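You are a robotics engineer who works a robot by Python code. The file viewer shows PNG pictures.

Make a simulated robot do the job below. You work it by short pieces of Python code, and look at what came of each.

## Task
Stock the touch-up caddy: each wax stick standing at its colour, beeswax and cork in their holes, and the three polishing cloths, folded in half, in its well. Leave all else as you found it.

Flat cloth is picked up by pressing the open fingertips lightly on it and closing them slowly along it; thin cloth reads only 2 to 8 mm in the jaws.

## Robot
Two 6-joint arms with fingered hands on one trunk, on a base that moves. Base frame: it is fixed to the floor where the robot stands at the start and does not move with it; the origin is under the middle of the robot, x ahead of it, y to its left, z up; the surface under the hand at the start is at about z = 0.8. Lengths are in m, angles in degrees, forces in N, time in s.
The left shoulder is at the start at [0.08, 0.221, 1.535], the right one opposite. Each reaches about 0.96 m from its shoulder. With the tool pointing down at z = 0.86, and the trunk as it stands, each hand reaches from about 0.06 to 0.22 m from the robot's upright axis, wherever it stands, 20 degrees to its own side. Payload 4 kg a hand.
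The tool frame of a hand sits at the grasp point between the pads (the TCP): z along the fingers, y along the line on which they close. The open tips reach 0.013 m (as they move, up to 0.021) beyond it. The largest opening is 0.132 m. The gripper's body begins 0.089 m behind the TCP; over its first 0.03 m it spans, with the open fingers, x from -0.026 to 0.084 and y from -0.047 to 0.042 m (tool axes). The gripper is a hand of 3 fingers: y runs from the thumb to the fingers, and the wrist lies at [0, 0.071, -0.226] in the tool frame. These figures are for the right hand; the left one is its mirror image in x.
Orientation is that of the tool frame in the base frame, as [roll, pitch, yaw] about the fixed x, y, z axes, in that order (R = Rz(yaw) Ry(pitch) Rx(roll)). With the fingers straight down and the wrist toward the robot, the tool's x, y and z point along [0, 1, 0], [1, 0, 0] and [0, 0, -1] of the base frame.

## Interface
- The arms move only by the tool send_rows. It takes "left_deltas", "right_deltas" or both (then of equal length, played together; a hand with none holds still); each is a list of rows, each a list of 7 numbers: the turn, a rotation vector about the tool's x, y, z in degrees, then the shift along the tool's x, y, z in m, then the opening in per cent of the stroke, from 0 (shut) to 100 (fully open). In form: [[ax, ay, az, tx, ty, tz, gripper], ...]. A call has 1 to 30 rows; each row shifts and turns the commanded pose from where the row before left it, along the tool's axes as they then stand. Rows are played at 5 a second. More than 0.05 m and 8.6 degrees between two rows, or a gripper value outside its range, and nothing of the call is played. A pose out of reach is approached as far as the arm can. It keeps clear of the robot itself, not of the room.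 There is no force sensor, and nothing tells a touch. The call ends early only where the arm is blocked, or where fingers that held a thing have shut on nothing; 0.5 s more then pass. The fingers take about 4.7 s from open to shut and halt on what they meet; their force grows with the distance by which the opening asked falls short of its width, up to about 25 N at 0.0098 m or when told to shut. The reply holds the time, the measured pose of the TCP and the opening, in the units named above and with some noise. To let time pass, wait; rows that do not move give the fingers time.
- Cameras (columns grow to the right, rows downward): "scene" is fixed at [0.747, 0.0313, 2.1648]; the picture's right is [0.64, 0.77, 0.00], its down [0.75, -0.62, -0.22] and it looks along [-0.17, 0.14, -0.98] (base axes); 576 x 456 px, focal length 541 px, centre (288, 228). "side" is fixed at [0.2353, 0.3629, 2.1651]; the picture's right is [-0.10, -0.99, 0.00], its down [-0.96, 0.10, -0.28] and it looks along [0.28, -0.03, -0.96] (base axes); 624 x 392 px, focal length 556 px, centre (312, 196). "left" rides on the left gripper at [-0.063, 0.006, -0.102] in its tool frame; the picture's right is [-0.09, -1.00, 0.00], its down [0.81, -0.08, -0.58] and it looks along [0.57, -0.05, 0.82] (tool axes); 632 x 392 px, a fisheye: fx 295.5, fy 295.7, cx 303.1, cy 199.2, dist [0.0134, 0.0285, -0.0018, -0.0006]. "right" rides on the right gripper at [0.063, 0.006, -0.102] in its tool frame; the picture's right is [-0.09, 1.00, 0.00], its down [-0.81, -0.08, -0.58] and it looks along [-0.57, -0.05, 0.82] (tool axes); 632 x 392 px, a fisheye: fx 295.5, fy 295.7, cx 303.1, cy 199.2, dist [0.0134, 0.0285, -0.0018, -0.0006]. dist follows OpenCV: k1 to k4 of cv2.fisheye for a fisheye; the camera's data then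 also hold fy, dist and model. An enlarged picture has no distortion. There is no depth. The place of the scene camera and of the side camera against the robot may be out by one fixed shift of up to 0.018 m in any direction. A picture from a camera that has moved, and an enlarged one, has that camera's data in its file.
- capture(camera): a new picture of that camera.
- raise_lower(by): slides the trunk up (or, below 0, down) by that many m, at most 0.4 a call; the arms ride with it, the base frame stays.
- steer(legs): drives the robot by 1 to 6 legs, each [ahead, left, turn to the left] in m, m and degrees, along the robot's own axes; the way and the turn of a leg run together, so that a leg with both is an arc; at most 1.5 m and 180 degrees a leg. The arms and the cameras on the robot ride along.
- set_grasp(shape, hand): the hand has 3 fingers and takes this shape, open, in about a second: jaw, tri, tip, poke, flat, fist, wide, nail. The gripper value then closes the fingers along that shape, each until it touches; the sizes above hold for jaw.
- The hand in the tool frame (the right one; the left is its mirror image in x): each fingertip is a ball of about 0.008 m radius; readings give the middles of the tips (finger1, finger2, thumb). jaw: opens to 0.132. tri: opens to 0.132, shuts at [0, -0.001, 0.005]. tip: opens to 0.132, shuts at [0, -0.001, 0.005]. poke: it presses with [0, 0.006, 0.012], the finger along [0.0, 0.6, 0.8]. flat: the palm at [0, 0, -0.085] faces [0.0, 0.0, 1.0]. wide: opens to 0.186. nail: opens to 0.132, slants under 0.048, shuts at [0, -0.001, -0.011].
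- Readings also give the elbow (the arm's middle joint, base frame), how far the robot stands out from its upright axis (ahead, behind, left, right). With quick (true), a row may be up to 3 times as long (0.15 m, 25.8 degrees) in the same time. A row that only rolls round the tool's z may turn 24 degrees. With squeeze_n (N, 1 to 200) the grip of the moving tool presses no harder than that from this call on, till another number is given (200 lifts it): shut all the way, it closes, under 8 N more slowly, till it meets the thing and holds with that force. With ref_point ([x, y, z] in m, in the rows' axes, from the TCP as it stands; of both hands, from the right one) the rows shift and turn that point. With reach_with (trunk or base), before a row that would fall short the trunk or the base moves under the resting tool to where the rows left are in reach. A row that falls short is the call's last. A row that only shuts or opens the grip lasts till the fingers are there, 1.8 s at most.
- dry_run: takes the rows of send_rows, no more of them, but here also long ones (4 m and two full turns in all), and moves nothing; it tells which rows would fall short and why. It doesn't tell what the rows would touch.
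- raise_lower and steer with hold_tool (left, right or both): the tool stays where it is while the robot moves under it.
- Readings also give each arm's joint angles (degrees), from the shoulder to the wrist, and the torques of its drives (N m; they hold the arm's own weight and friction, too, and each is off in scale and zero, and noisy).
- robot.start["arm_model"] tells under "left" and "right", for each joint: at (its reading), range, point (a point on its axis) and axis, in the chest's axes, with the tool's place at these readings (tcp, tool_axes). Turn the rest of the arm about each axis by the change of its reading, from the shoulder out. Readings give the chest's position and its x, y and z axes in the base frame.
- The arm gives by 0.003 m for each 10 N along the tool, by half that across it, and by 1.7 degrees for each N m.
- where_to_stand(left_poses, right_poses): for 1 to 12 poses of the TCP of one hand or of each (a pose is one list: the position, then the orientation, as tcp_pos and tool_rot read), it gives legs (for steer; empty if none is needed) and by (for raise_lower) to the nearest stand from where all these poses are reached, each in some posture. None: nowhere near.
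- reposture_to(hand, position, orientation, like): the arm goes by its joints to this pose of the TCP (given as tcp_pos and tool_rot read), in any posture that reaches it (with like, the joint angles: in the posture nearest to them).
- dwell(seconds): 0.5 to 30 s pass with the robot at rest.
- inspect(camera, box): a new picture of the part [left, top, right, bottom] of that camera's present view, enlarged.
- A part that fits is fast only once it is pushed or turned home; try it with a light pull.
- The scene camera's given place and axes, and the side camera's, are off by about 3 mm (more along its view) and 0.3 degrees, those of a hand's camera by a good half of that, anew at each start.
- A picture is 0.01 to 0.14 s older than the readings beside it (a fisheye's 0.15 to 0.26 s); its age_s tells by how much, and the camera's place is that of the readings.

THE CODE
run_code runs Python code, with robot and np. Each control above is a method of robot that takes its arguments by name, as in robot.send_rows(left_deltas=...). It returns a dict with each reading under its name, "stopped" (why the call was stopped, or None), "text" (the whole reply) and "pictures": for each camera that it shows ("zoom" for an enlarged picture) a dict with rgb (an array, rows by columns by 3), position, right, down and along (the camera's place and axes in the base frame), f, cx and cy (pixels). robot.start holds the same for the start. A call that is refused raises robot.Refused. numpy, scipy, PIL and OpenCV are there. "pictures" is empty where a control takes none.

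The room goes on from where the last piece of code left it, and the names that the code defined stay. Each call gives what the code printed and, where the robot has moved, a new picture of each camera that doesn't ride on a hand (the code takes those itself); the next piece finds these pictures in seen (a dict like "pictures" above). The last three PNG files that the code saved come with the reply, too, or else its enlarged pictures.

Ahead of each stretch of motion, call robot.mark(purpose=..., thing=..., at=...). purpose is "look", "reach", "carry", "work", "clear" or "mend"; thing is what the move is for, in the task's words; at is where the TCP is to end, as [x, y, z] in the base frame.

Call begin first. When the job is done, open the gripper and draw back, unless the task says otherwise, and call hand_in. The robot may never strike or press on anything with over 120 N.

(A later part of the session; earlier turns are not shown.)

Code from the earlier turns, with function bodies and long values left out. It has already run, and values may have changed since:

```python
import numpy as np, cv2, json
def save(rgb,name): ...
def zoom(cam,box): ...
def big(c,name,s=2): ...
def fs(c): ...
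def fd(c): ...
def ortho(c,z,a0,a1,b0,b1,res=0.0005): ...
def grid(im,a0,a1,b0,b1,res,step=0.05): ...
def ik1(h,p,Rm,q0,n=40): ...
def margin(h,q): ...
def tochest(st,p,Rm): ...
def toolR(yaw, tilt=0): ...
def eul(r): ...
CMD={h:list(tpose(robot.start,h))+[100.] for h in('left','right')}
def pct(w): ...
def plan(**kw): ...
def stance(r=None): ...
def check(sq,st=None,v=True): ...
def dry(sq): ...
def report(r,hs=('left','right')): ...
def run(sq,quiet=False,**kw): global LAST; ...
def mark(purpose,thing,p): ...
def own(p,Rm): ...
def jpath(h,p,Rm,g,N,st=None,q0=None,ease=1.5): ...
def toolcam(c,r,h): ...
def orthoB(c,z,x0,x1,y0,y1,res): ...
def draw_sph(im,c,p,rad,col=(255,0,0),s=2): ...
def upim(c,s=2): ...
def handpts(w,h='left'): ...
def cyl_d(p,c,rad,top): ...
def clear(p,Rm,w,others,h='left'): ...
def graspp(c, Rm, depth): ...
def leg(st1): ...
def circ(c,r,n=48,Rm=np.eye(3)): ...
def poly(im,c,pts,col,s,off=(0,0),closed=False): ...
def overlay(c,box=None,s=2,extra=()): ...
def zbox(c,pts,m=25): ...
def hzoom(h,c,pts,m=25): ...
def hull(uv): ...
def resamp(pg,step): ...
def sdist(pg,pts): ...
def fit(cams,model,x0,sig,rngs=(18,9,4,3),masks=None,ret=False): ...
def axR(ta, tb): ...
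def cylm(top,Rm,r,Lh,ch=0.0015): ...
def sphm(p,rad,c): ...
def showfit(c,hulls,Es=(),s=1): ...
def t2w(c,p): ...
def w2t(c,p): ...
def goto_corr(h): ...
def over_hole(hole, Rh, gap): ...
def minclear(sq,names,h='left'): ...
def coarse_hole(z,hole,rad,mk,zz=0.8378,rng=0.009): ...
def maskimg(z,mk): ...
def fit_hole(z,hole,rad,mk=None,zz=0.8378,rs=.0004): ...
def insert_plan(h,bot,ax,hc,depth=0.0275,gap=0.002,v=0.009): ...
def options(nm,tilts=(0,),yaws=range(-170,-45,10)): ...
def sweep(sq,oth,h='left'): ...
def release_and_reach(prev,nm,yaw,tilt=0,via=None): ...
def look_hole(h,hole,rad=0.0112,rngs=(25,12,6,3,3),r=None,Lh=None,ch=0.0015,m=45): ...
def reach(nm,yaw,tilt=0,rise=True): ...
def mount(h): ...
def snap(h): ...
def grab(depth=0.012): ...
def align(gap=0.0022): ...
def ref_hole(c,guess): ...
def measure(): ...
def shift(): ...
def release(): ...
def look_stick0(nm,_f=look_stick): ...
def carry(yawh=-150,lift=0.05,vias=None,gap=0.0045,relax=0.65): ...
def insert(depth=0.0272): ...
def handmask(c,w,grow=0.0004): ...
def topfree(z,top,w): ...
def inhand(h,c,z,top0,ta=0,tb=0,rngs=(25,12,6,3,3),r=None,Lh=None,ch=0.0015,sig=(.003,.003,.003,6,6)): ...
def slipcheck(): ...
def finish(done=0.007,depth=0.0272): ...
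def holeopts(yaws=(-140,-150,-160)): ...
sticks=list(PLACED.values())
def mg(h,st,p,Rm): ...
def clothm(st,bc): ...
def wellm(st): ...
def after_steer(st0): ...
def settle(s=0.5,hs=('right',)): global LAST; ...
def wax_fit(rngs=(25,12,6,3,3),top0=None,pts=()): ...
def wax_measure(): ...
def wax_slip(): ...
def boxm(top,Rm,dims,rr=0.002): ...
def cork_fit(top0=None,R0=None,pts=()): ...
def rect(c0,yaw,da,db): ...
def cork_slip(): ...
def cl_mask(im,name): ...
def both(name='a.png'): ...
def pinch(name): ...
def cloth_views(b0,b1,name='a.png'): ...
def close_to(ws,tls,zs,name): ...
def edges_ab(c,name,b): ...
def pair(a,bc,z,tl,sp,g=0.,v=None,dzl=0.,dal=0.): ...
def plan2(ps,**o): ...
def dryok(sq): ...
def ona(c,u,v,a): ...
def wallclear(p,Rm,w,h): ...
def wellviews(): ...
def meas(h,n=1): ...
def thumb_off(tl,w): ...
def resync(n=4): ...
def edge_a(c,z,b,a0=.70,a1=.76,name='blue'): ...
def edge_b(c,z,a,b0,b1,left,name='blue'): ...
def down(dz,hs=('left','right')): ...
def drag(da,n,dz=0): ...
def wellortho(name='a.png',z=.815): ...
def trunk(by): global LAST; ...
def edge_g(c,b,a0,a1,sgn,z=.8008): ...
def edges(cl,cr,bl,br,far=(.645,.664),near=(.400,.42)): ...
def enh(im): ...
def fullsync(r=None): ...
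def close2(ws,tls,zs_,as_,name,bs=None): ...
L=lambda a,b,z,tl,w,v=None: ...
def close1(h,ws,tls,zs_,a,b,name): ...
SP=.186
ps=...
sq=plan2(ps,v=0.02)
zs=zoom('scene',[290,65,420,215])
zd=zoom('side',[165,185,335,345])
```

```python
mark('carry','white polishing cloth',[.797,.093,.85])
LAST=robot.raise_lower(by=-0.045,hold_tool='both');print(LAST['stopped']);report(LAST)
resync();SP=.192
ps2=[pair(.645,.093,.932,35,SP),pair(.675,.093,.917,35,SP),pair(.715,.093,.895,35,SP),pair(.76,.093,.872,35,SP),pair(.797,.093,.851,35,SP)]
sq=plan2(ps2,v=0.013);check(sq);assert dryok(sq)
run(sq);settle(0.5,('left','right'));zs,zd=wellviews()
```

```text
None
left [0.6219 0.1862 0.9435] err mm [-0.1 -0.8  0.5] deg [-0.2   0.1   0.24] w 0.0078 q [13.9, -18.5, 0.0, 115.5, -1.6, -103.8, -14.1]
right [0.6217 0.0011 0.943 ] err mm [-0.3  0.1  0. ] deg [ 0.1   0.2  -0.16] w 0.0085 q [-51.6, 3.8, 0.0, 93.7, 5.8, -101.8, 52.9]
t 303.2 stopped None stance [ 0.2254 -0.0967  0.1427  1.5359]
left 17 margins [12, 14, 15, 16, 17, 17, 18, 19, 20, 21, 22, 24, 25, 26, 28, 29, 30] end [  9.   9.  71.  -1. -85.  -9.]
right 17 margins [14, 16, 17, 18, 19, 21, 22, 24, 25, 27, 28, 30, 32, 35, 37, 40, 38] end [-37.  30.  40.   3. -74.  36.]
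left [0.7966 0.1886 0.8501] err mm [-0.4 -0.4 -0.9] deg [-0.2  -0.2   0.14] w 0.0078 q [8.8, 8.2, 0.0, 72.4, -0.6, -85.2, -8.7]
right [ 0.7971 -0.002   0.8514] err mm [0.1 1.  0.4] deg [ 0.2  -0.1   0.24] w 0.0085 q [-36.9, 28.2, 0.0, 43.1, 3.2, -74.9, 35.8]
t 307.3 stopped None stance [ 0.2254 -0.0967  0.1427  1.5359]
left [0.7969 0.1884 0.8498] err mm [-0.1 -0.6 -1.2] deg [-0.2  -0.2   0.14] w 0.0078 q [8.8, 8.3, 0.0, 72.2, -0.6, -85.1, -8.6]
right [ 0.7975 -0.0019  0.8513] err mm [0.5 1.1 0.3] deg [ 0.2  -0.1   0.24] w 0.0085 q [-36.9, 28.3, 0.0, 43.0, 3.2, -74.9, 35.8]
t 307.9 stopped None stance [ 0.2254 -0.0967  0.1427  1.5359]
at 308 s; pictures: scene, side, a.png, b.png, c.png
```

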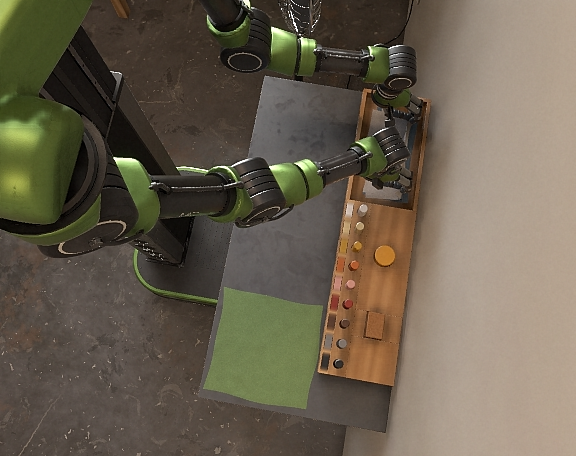

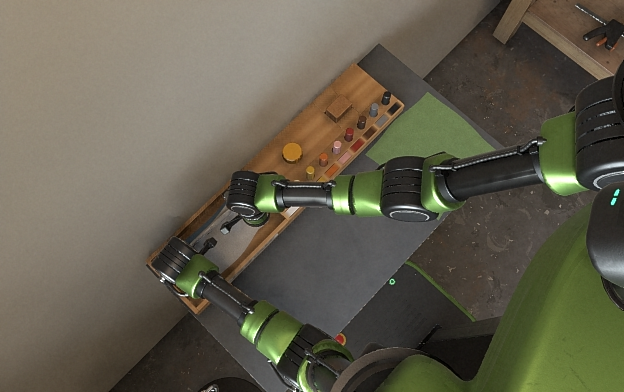

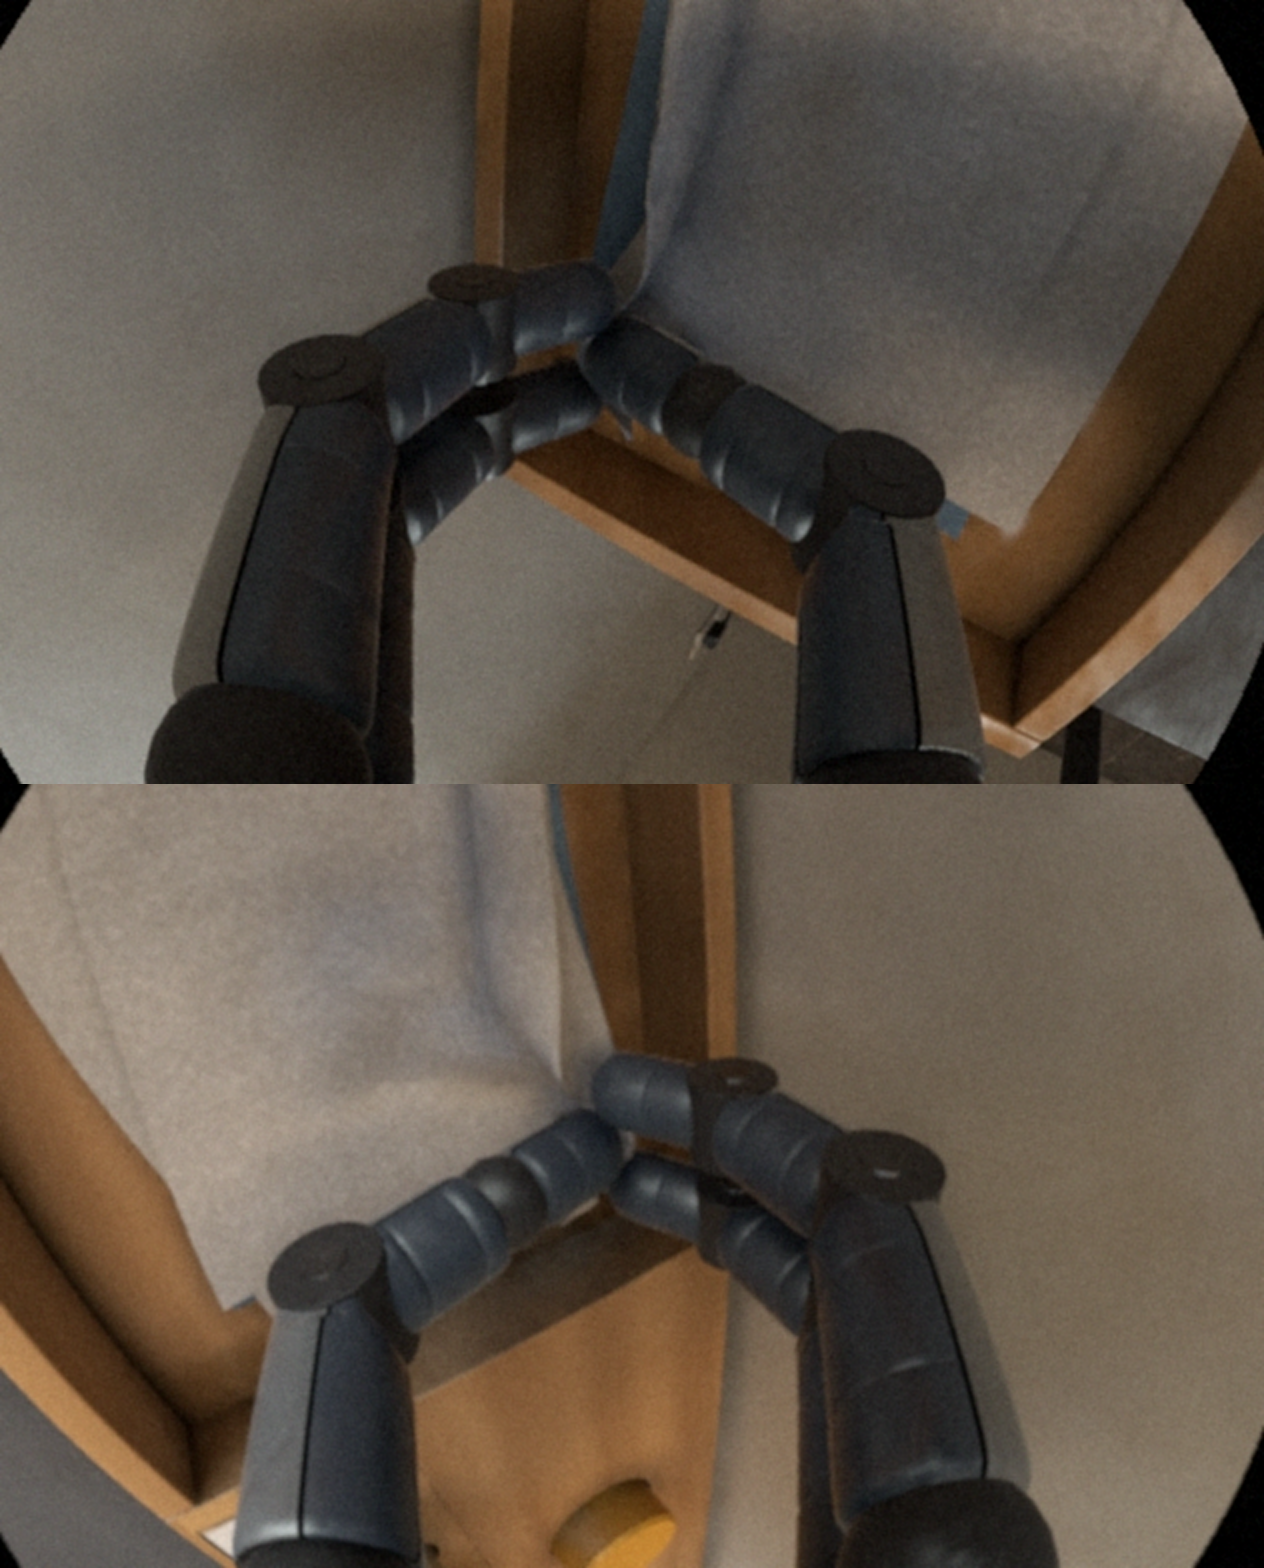

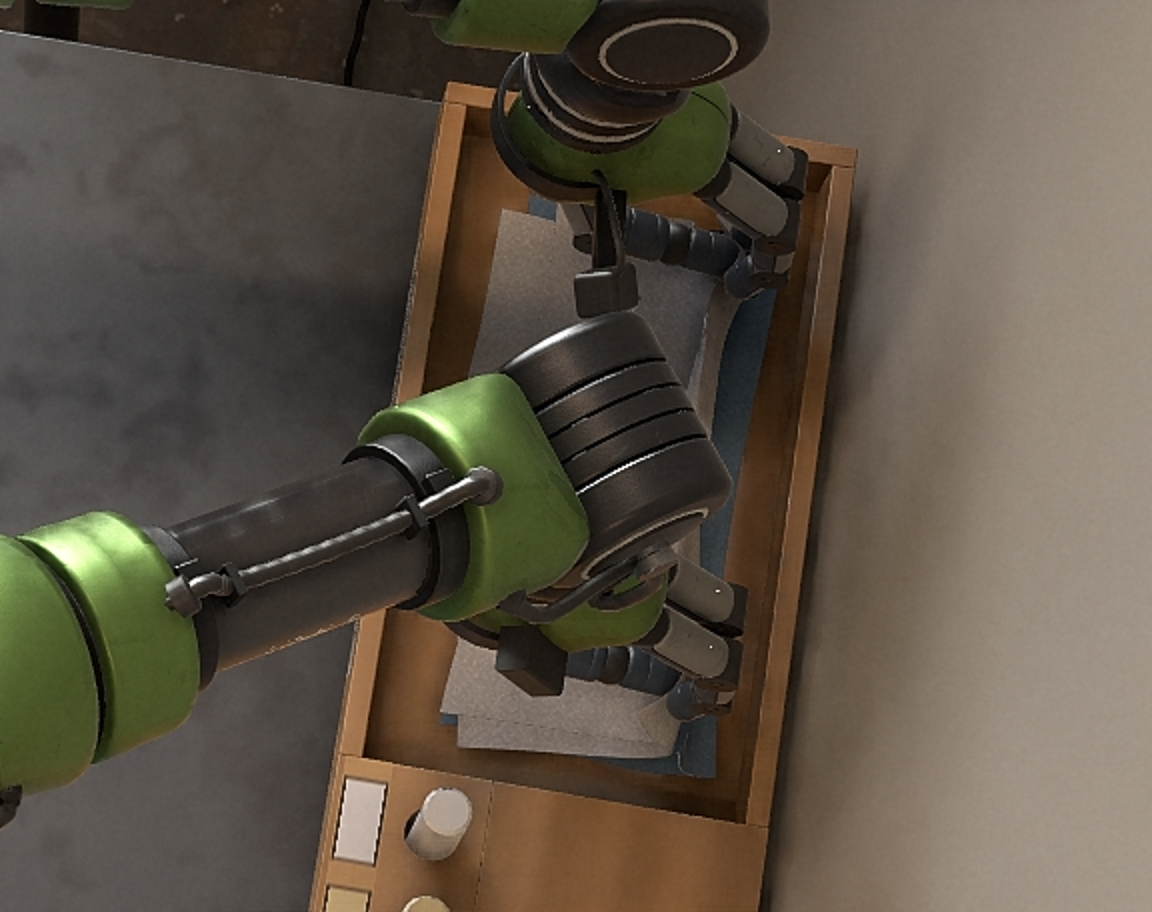

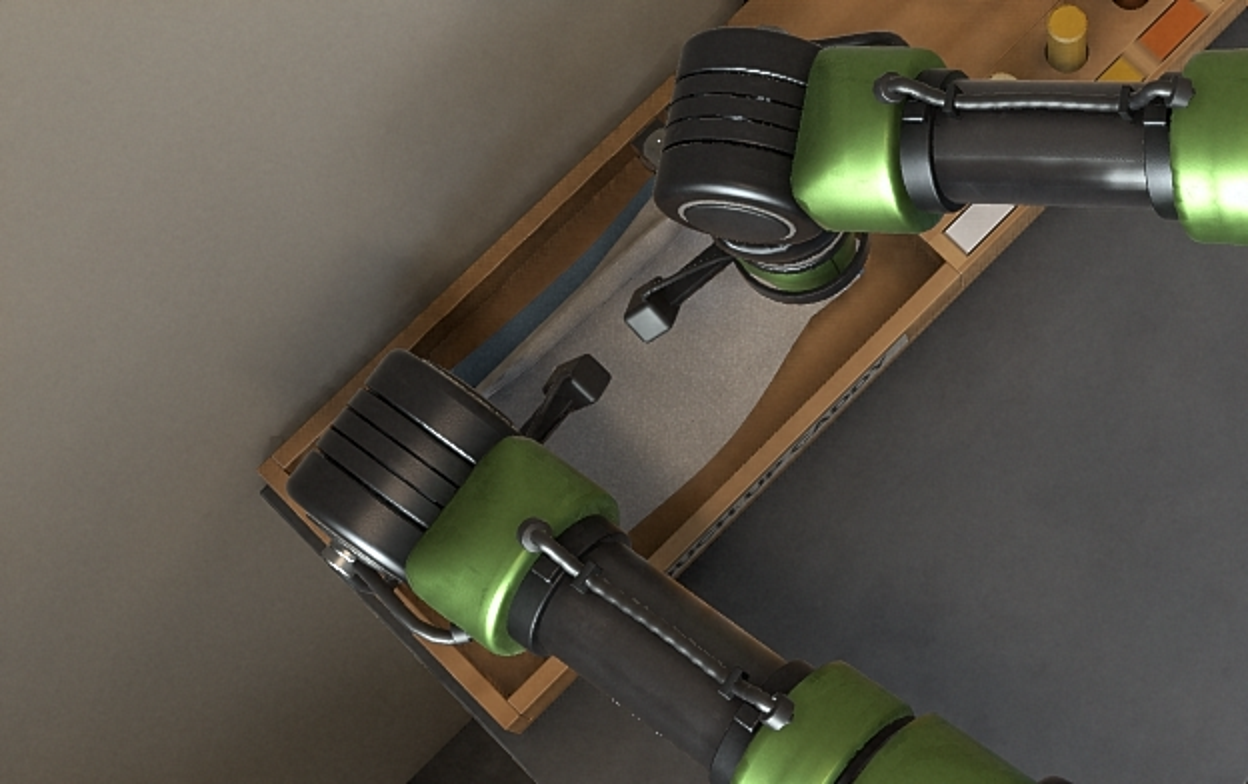

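```python
g=pct(.024)
ps=[pair(.800,.093,.850,35,SP,g=0),pair(.800,.093,.850,35,SP,g=g)]
sq=plan2(ps,v=0.02,ease=0.5);check(sq);assert dryok(sq)
mark('clear','white polishing cloth',[.80,.093,.895]);run(sq);trunk(0.045)
settle(0.5,('left','right'));zs,zd,cl,cr=wellortho();both('b.png')
```

```text
left 6 margins [30, 30, 30, 30, 30, 30] end [  9.  10.  70.  -1. -85.  -9.]
right 6 margins [36, 36, 36, 36, 36, 36] end [-36.  31.  38.   3. -73.  36.]
left [0.7998 0.1897 0.8498] err mm [-0.2  0.7 -0.2] deg [ 0.   -0.2   0.14] w 0.0231 q [8.8, 8.8, 0.0, 71.6, -0.8, -84.9, -8.6]
right [ 0.8005 -0.0028  0.8504] err mm [0.5 0.2 0.4] deg [ 0.2  -0.1   0.14] w 0.0224 q [-36.7, 29.1, 0.0, 41.5, 3.1, -74.3, 35.6]
t 310.1 stopped None stance [ 0.2254 -0.0967  0.1427  1.5359]
trunk 0.0454 None
left [0.8002 0.1896 0.8941] err mm [ 0.2  0.6 -1.3] deg [ 0.   -0.2   0.14] w 0.0231 q [8.8, 8.9, 0.0, 71.3, -0.8, -84.7, -8.6]
right [ 0.8001 -0.0034  0.8948] err mm [ 0.1 -0.4 -0.6] deg [0.2  0.   0.14] w 0.0224 q [-36.6, 29.1, 0.0, 41.3, 3.2, -74.2, 35.6]
t 311.9 stopped None stance [ 0.2254 -0.0967  0.1427  1.5813]
at 312 s; pictures: scene, side, a.png, b.png
```

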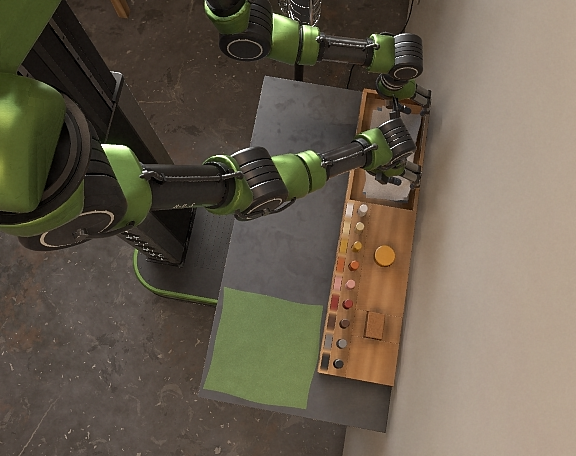

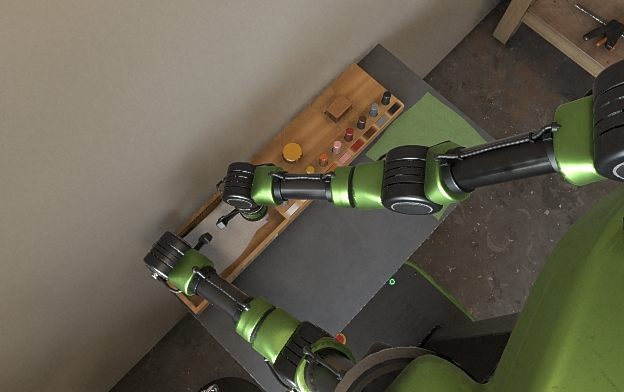

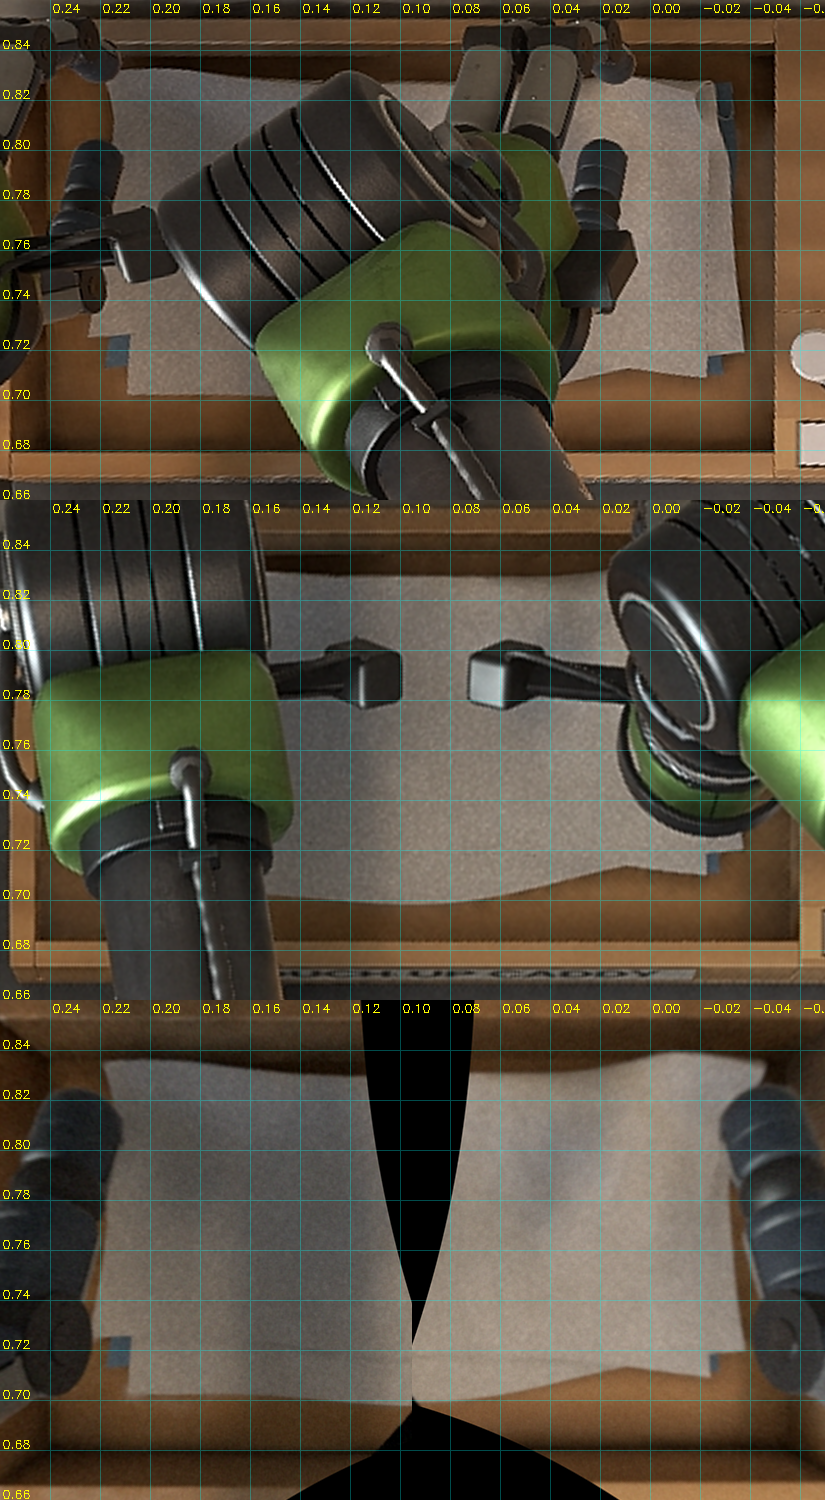

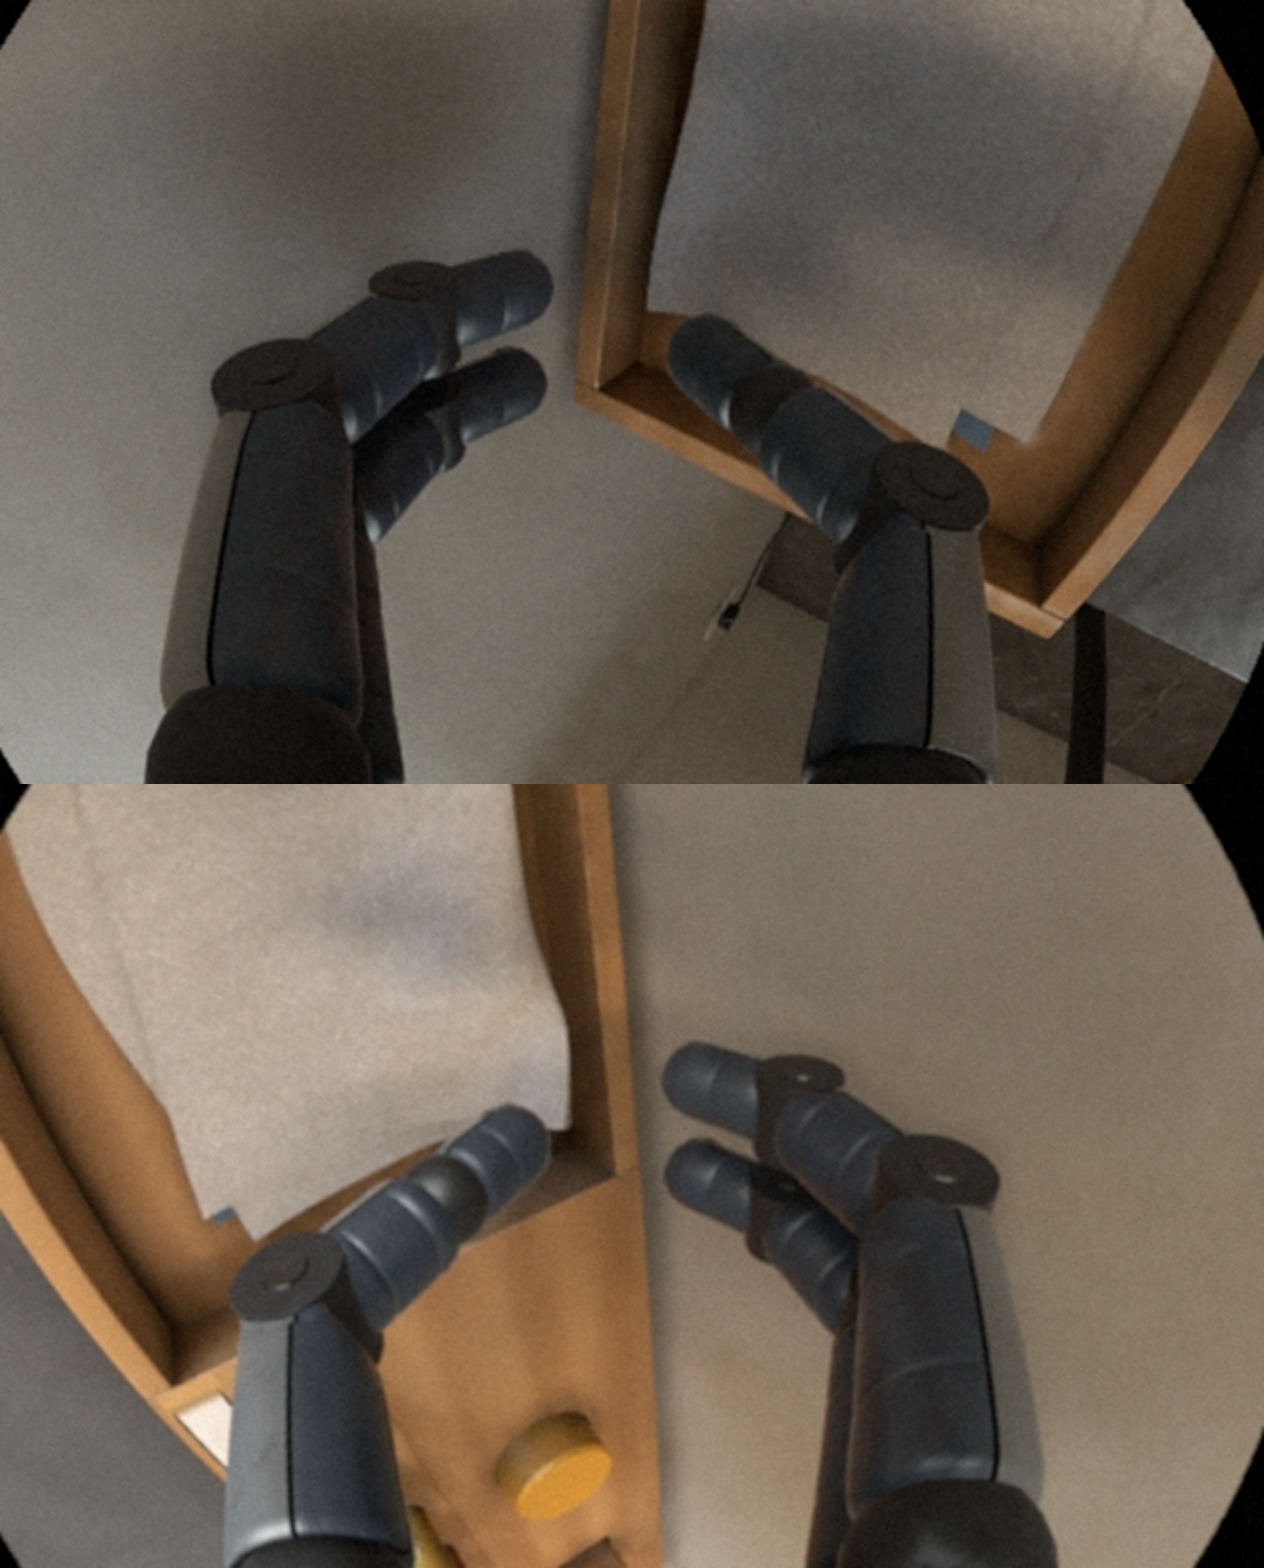

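```python
resync()
zg=zoom('scene',[190,275,340,420]);bx=(0.38,0.68,-0.61,-0.30)
save(grid(ortho(fs(zg),.8008,*bx,.0004),*bx,.0004,.02),'a.png')
cg=fs(zg)
for b in(-.357,-.457,-.557):
    f_,n_=edge_g(cg,b,.645,.6645,0),edge_g(cg,b,.399,.42,0);print(b,round(f_,4),round(n_,4),round((f_+n_)/2,4))
SPG=.196;BCG=-.4565;STG=-.238;st=stance();db=STG-st[1];g=pct(.053)
ps=[pair(.73,.085,.905,32,.193,g=pct(.028)),pair(.645,.03,.905,26,SPG,g=pct(.036)),pair(.585,-.12,.885,19,SPG,g=pct(.046)),pair(.545,BCG-db,.852,8,SPG,g=g)]
sq=plan2(ps,v=0.042);check(sq);print(dryok(sq));print([wallclear(p,R_,g_/100*.132,'left')[0] for p,R_,g_ in sq['left']])
print(sweep(sq,sticks,'right'))
s2=(st[0],STG,0,st[3])
for h,b in(('left',BCG+SPG/2),('right',BCG-SPG/2)):
    q,ok=ik1(h,*tochest(s2,np.array([.532,b,.811]),toolR(0,1)),np.array(LAST[h+'_joint angles'],float));print(h,ok,np.round(q),margin(h,q))
```

```text
-0.357 0.6571 0.4084 0.5327
-0.457 0.6639 0.4092 0.5366
-0.557 0.6559 0.4052 0.5306
left 15 margins [29, 25, 22, 19, 16, 15, 14, 14, 14, 14, 15, 16, 18, 21, 22] end [-51.  14.  58.  24. -93.  47.]
right 15 margins [39, 32, 28, 23, 20, 18, 16, 15, 14, 12, 11, 10, 9, 9, 9] end [  19.  -10.   86.  -10. -106.  -19.]
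True
[63, 56, 46, 44, 59, 65, 64, 64, 64, 67, 70, 74, 76, 76, 76]
[(59, 33), (56, 68), (49, 104), (31, 139), (34, 166), (46, 184), (58, 198), (67, 207), (73, 211), (80, 213), (86, 214), (92, 214), (97, 212), (99, 208), (99, 206)]
left True [-49.  23.   0.  35.  29. -86.  40.] 28.526809673775958
right True [  18.   -4.    0.   72.  -12. -105.  -17.] 10.303086593223213
at 312 s; pictures: scene, side, a.png
```

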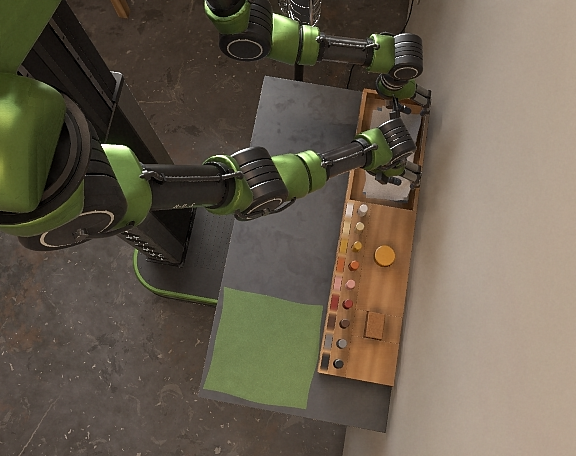

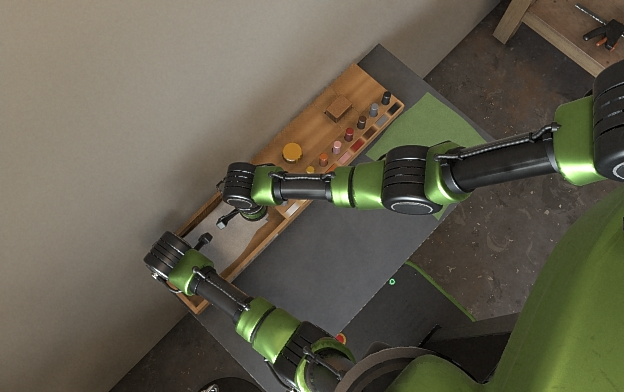

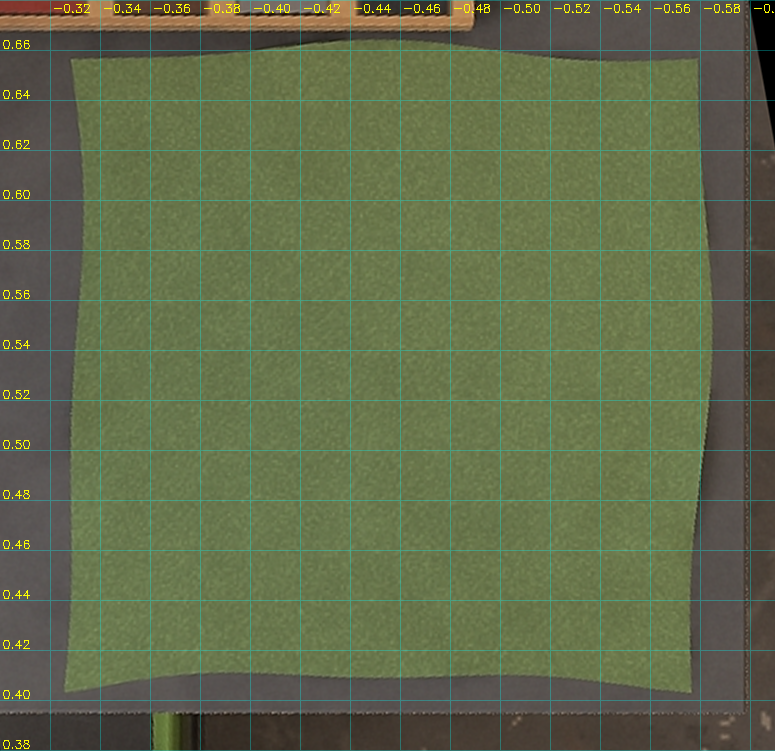

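```python
mark('reach','green polishing cloth',[.532,BCG,.811]);run(sq)
st0=stance();LAST=robot.steer(legs=[leg((st0[0],STG,0))]);print(LAST['stopped']);after_steer(st0)
settle(0.5,());fullsync();report(LAST)
cl,cr=cloth_views(-0.60,-0.31)
for bl,br in((-.358,-.555),(-.38,-.53)): print(np.array(edges(cl,cr,bl,br)))
```

```text
left [ 0.5454 -0.2171  0.8516] err mm [ 0.4  0.2 -0.4] deg [0.3  0.   0.14] w 0.051 q [-50.8, 13.5, 0.0, 58.8, 24.1, -93.5, 47.9]
right [ 0.5456 -0.4137  0.8517] err mm [ 0.6 -0.4 -0.3] deg [-0.    0.    0.04] w 0.0507 q [18.7, -10.3, 0.0, 86.2, -10.2, -106.2, -18.9]
t 316.4 stopped None stance [ 0.2254 -0.0967  0.1427  1.5813]
None
left [ 0.5452 -0.3586  0.8517] err mm [ 0.1  1.9 -0.3] deg [ 0.2  -0.    0.24] w 0.051 q [-50.8, 13.5, 0.0, 58.8, 24.1, -93.6, 47.9]
right [ 0.5451 -0.555   0.8517] err mm [ 0.7  1.5 -0.3] deg [-0.1   0.    0.14] w 0.0507 q [18.7, -10.3, 0.0, 86.2, -10.2, -106.2, -18.8]
t 318.7 stopped None stance [ 0.2259 -0.239  -0.0573  1.5813]
t 319.2 stopped None stance [ 0.2259 -0.239  -0.0573  1.5813]
left [ 0.5452 -0.3596  0.8517] err mm [0. 0. 0.] deg [0. 0. 0.] w 0.051 q [-50.8, 13.5, 0.0, 58.8, 24.1, -93.6, 47.9]
right [ 0.5453 -0.556   0.8514] err mm [0. 0. 0.] deg [0. 0. 0.] w 0.0507 q [18.7, -10.3, 0.0, 86.2, -10.2, -106.2, -18.8]
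t 319.2 stopped None stance [ 0.2259 -0.239  -0.0573  1.5813]
[[0.658  0.406  0.532 ]
 [0.6564 0.406  0.5312]]
[[0.659  0.4108 0.5349]
 [0.6574 0.409  0.5332]]
at 319 s; pictures: scene, side, b.png, a.png
```

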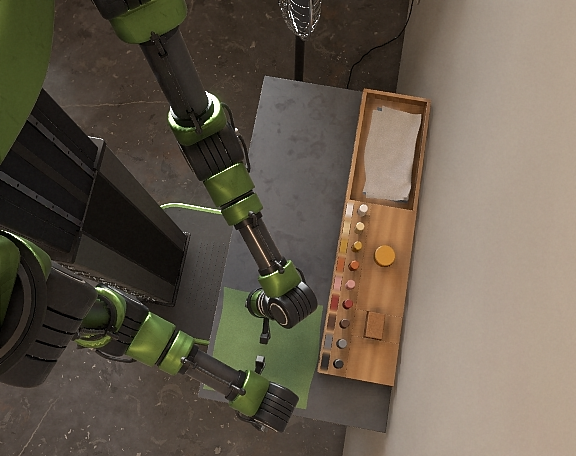

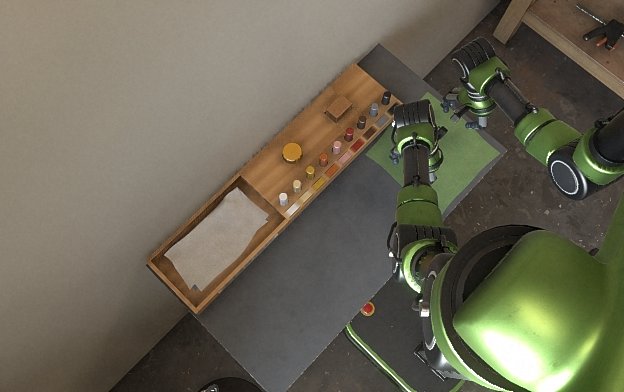

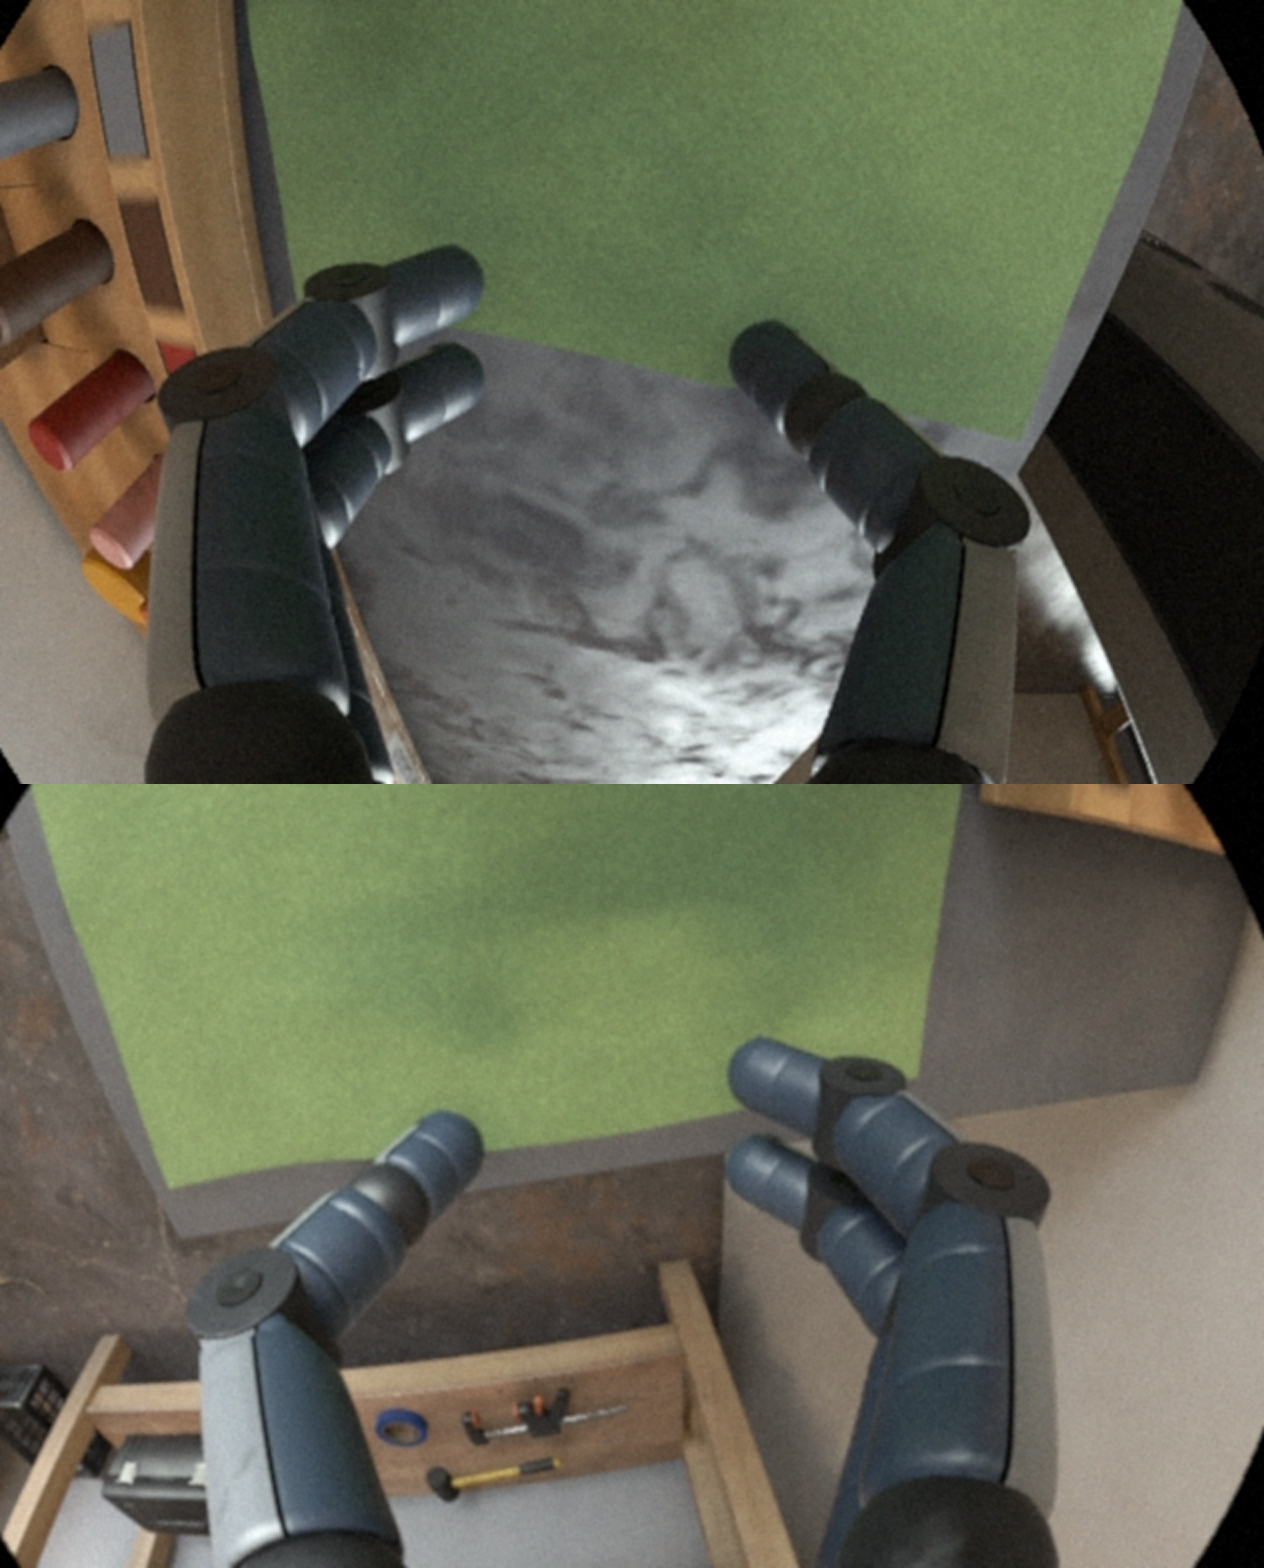

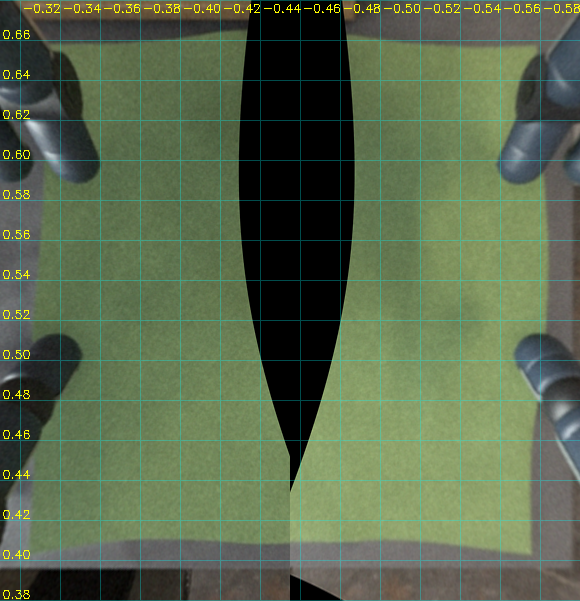

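```python
zs=zoom('scene',[335,80,445,220]);zd=zoom('side',[135,165,305,325]);bx=(0.66,0.86,-0.07,0.26);res=0.0004
save(np.vstack([grid(ortho(c,.817,*bx,res),*bx,res,0.02) for c in (fs(zs),fd(zd))]),'c.png')
sq=plan2([pair(.5335,BCG,.826,2.5,SPG,g=g,dal=.001,v=.014),pair(.5315,BCG,.818,1.7,SPG,g=g,dal=.0013,v=.005),pair(.5315,BCG,.8122,1.7,SPG,g=g,dal=.0013,v=.003)]);check(sq);assert dryok(sq)
mark('reach','green polishing cloth',[.532,BCG,.8122]);r=run(sq)
for h in CMD: print(r[h+'_fingertips'],r[h+'_joint torques'])
AG={'left':.5328,'right':.5315};BG={'left':BCG+SPG/2,'right':BCG-SPG/2}
close2([.0495,.046,.0425,.039,.0355],[1.6,1.5,1.4,1.4,1.4],[.812,.8118,.8116,.8114,.8112],AG,'green',BG)
settle(0.5,('left','right'))
cl,cr=cloth_views(-0.60,-0.31)
for bl,br in((-.358,-.555),(-.38,-.53)): print(np.array(edges(cl,cr,bl,br,far=(.63,.664),near=(.402,.435))))
```

```text
left 8 margins [22, 23, 25, 26, 26, 27, 28, 28] end [-49.  22.  37.  28. -87.  41.]
right 8 margins [9, 8, 9, 9, 10, 10, 10, 11] end [  18.   -5.   73.  -11. -104.  -17.]
left [ 0.5325 -0.3586  0.815 ] err mm [-0.3 -0.1  2.8] deg [-0.2   0.6  -0.06] w 0.052 q [-49.1, 20.9, 0.0, 39.3, 28.4, -88.2, 40.8]
right [ 0.5313 -0.5541  0.816 ] err mm [-0.2  0.4  3.8] deg [-0.1   0.5  -0.06] w 0.0513 q [17.5, -5.5, 0.0, 73.9, -11.4, -105.5, -16.8]
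t 321.3 stopped None stance [ 0.2258 -0.2389 -0.0573  1.5815]
[[-0.0118, 0.034, 0.0049], [0.0119, 0.0337, 0.0048], [0.0008, -0.0349, 0.0038]] [0.61, 11.56, 0.3, 3.68, -0.06, 0.56, -0.17]
[[0.0119, 0.0344, 0.0055], [-0.0115, 0.0342, 0.0057], [-0.0005, -0.035, 0.0043]] [-1.37, 4.4, 1.02, 3.22, 0.19, 0.47, 0.07]
left [ 0.5358 -0.3592  0.8151] err mm [ 3.  -0.7  3.9] deg [-0.2   0.1   0.04] w 0.034 q [-49.0, 21.2, 0.0, 39.0, 28.3, -88.0, 40.8]
right [ 0.5345 -0.5547  0.8159] err mm [ 3.  -0.2  4.7] deg [-0.2   0.2   0.04] w 0.0326 q [17.5, -5.2, 0.0, 73.6, -11.4, -105.4, -16.9]
t 323.3 stopped None stance [ 0.2259 -0.2389 -0.0573  1.5815]
[[-0.0126, 0.0263, 0.0043], [0.012, 0.0283, 0.0059], [0.0004, -0.0246, 0.0036]] [-1.75, 8.08, 0.16, 1.7, 0.92, -0.38, -0.21]
[[0.0111, 0.0255, 0.0062], [-0.0125, 0.0268, 0.0063], [-0.0008, -0.0253, 0.0041]] [-0.3, 0.31, 1.34, 0.32, 0.31, -0.39, -0.16]
left [ 0.5364 -0.3594  0.8151] err mm [ 3.6 -0.9  3.9] deg [-0.2   0.1  -0.06] w 0.0343 q [-48.9, 21.2, 0.0, 39.0, 28.2, -88.1, 40.8]
right [ 0.5351 -0.5547  0.8152] err mm [ 3.6 -0.2  4. ] deg [-0.2   0.1   0.04] w 0.0354 q [17.5, -5.1, 0.0, 73.5, -11.4, -105.3, -16.9]
t 323.8 stopped None stance [ 0.2259 -0.2389 -0.0573  1.5814]
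[[0.6576 0.407  0.5323]
 [0.6568 0.4192 0.538 ]]
[[0.6586 0.4142 0.5364]
 [0.6578 0.4208 0.5393]]
at 324 s; pictures: scene, side, c.png, b.png, a.png
```

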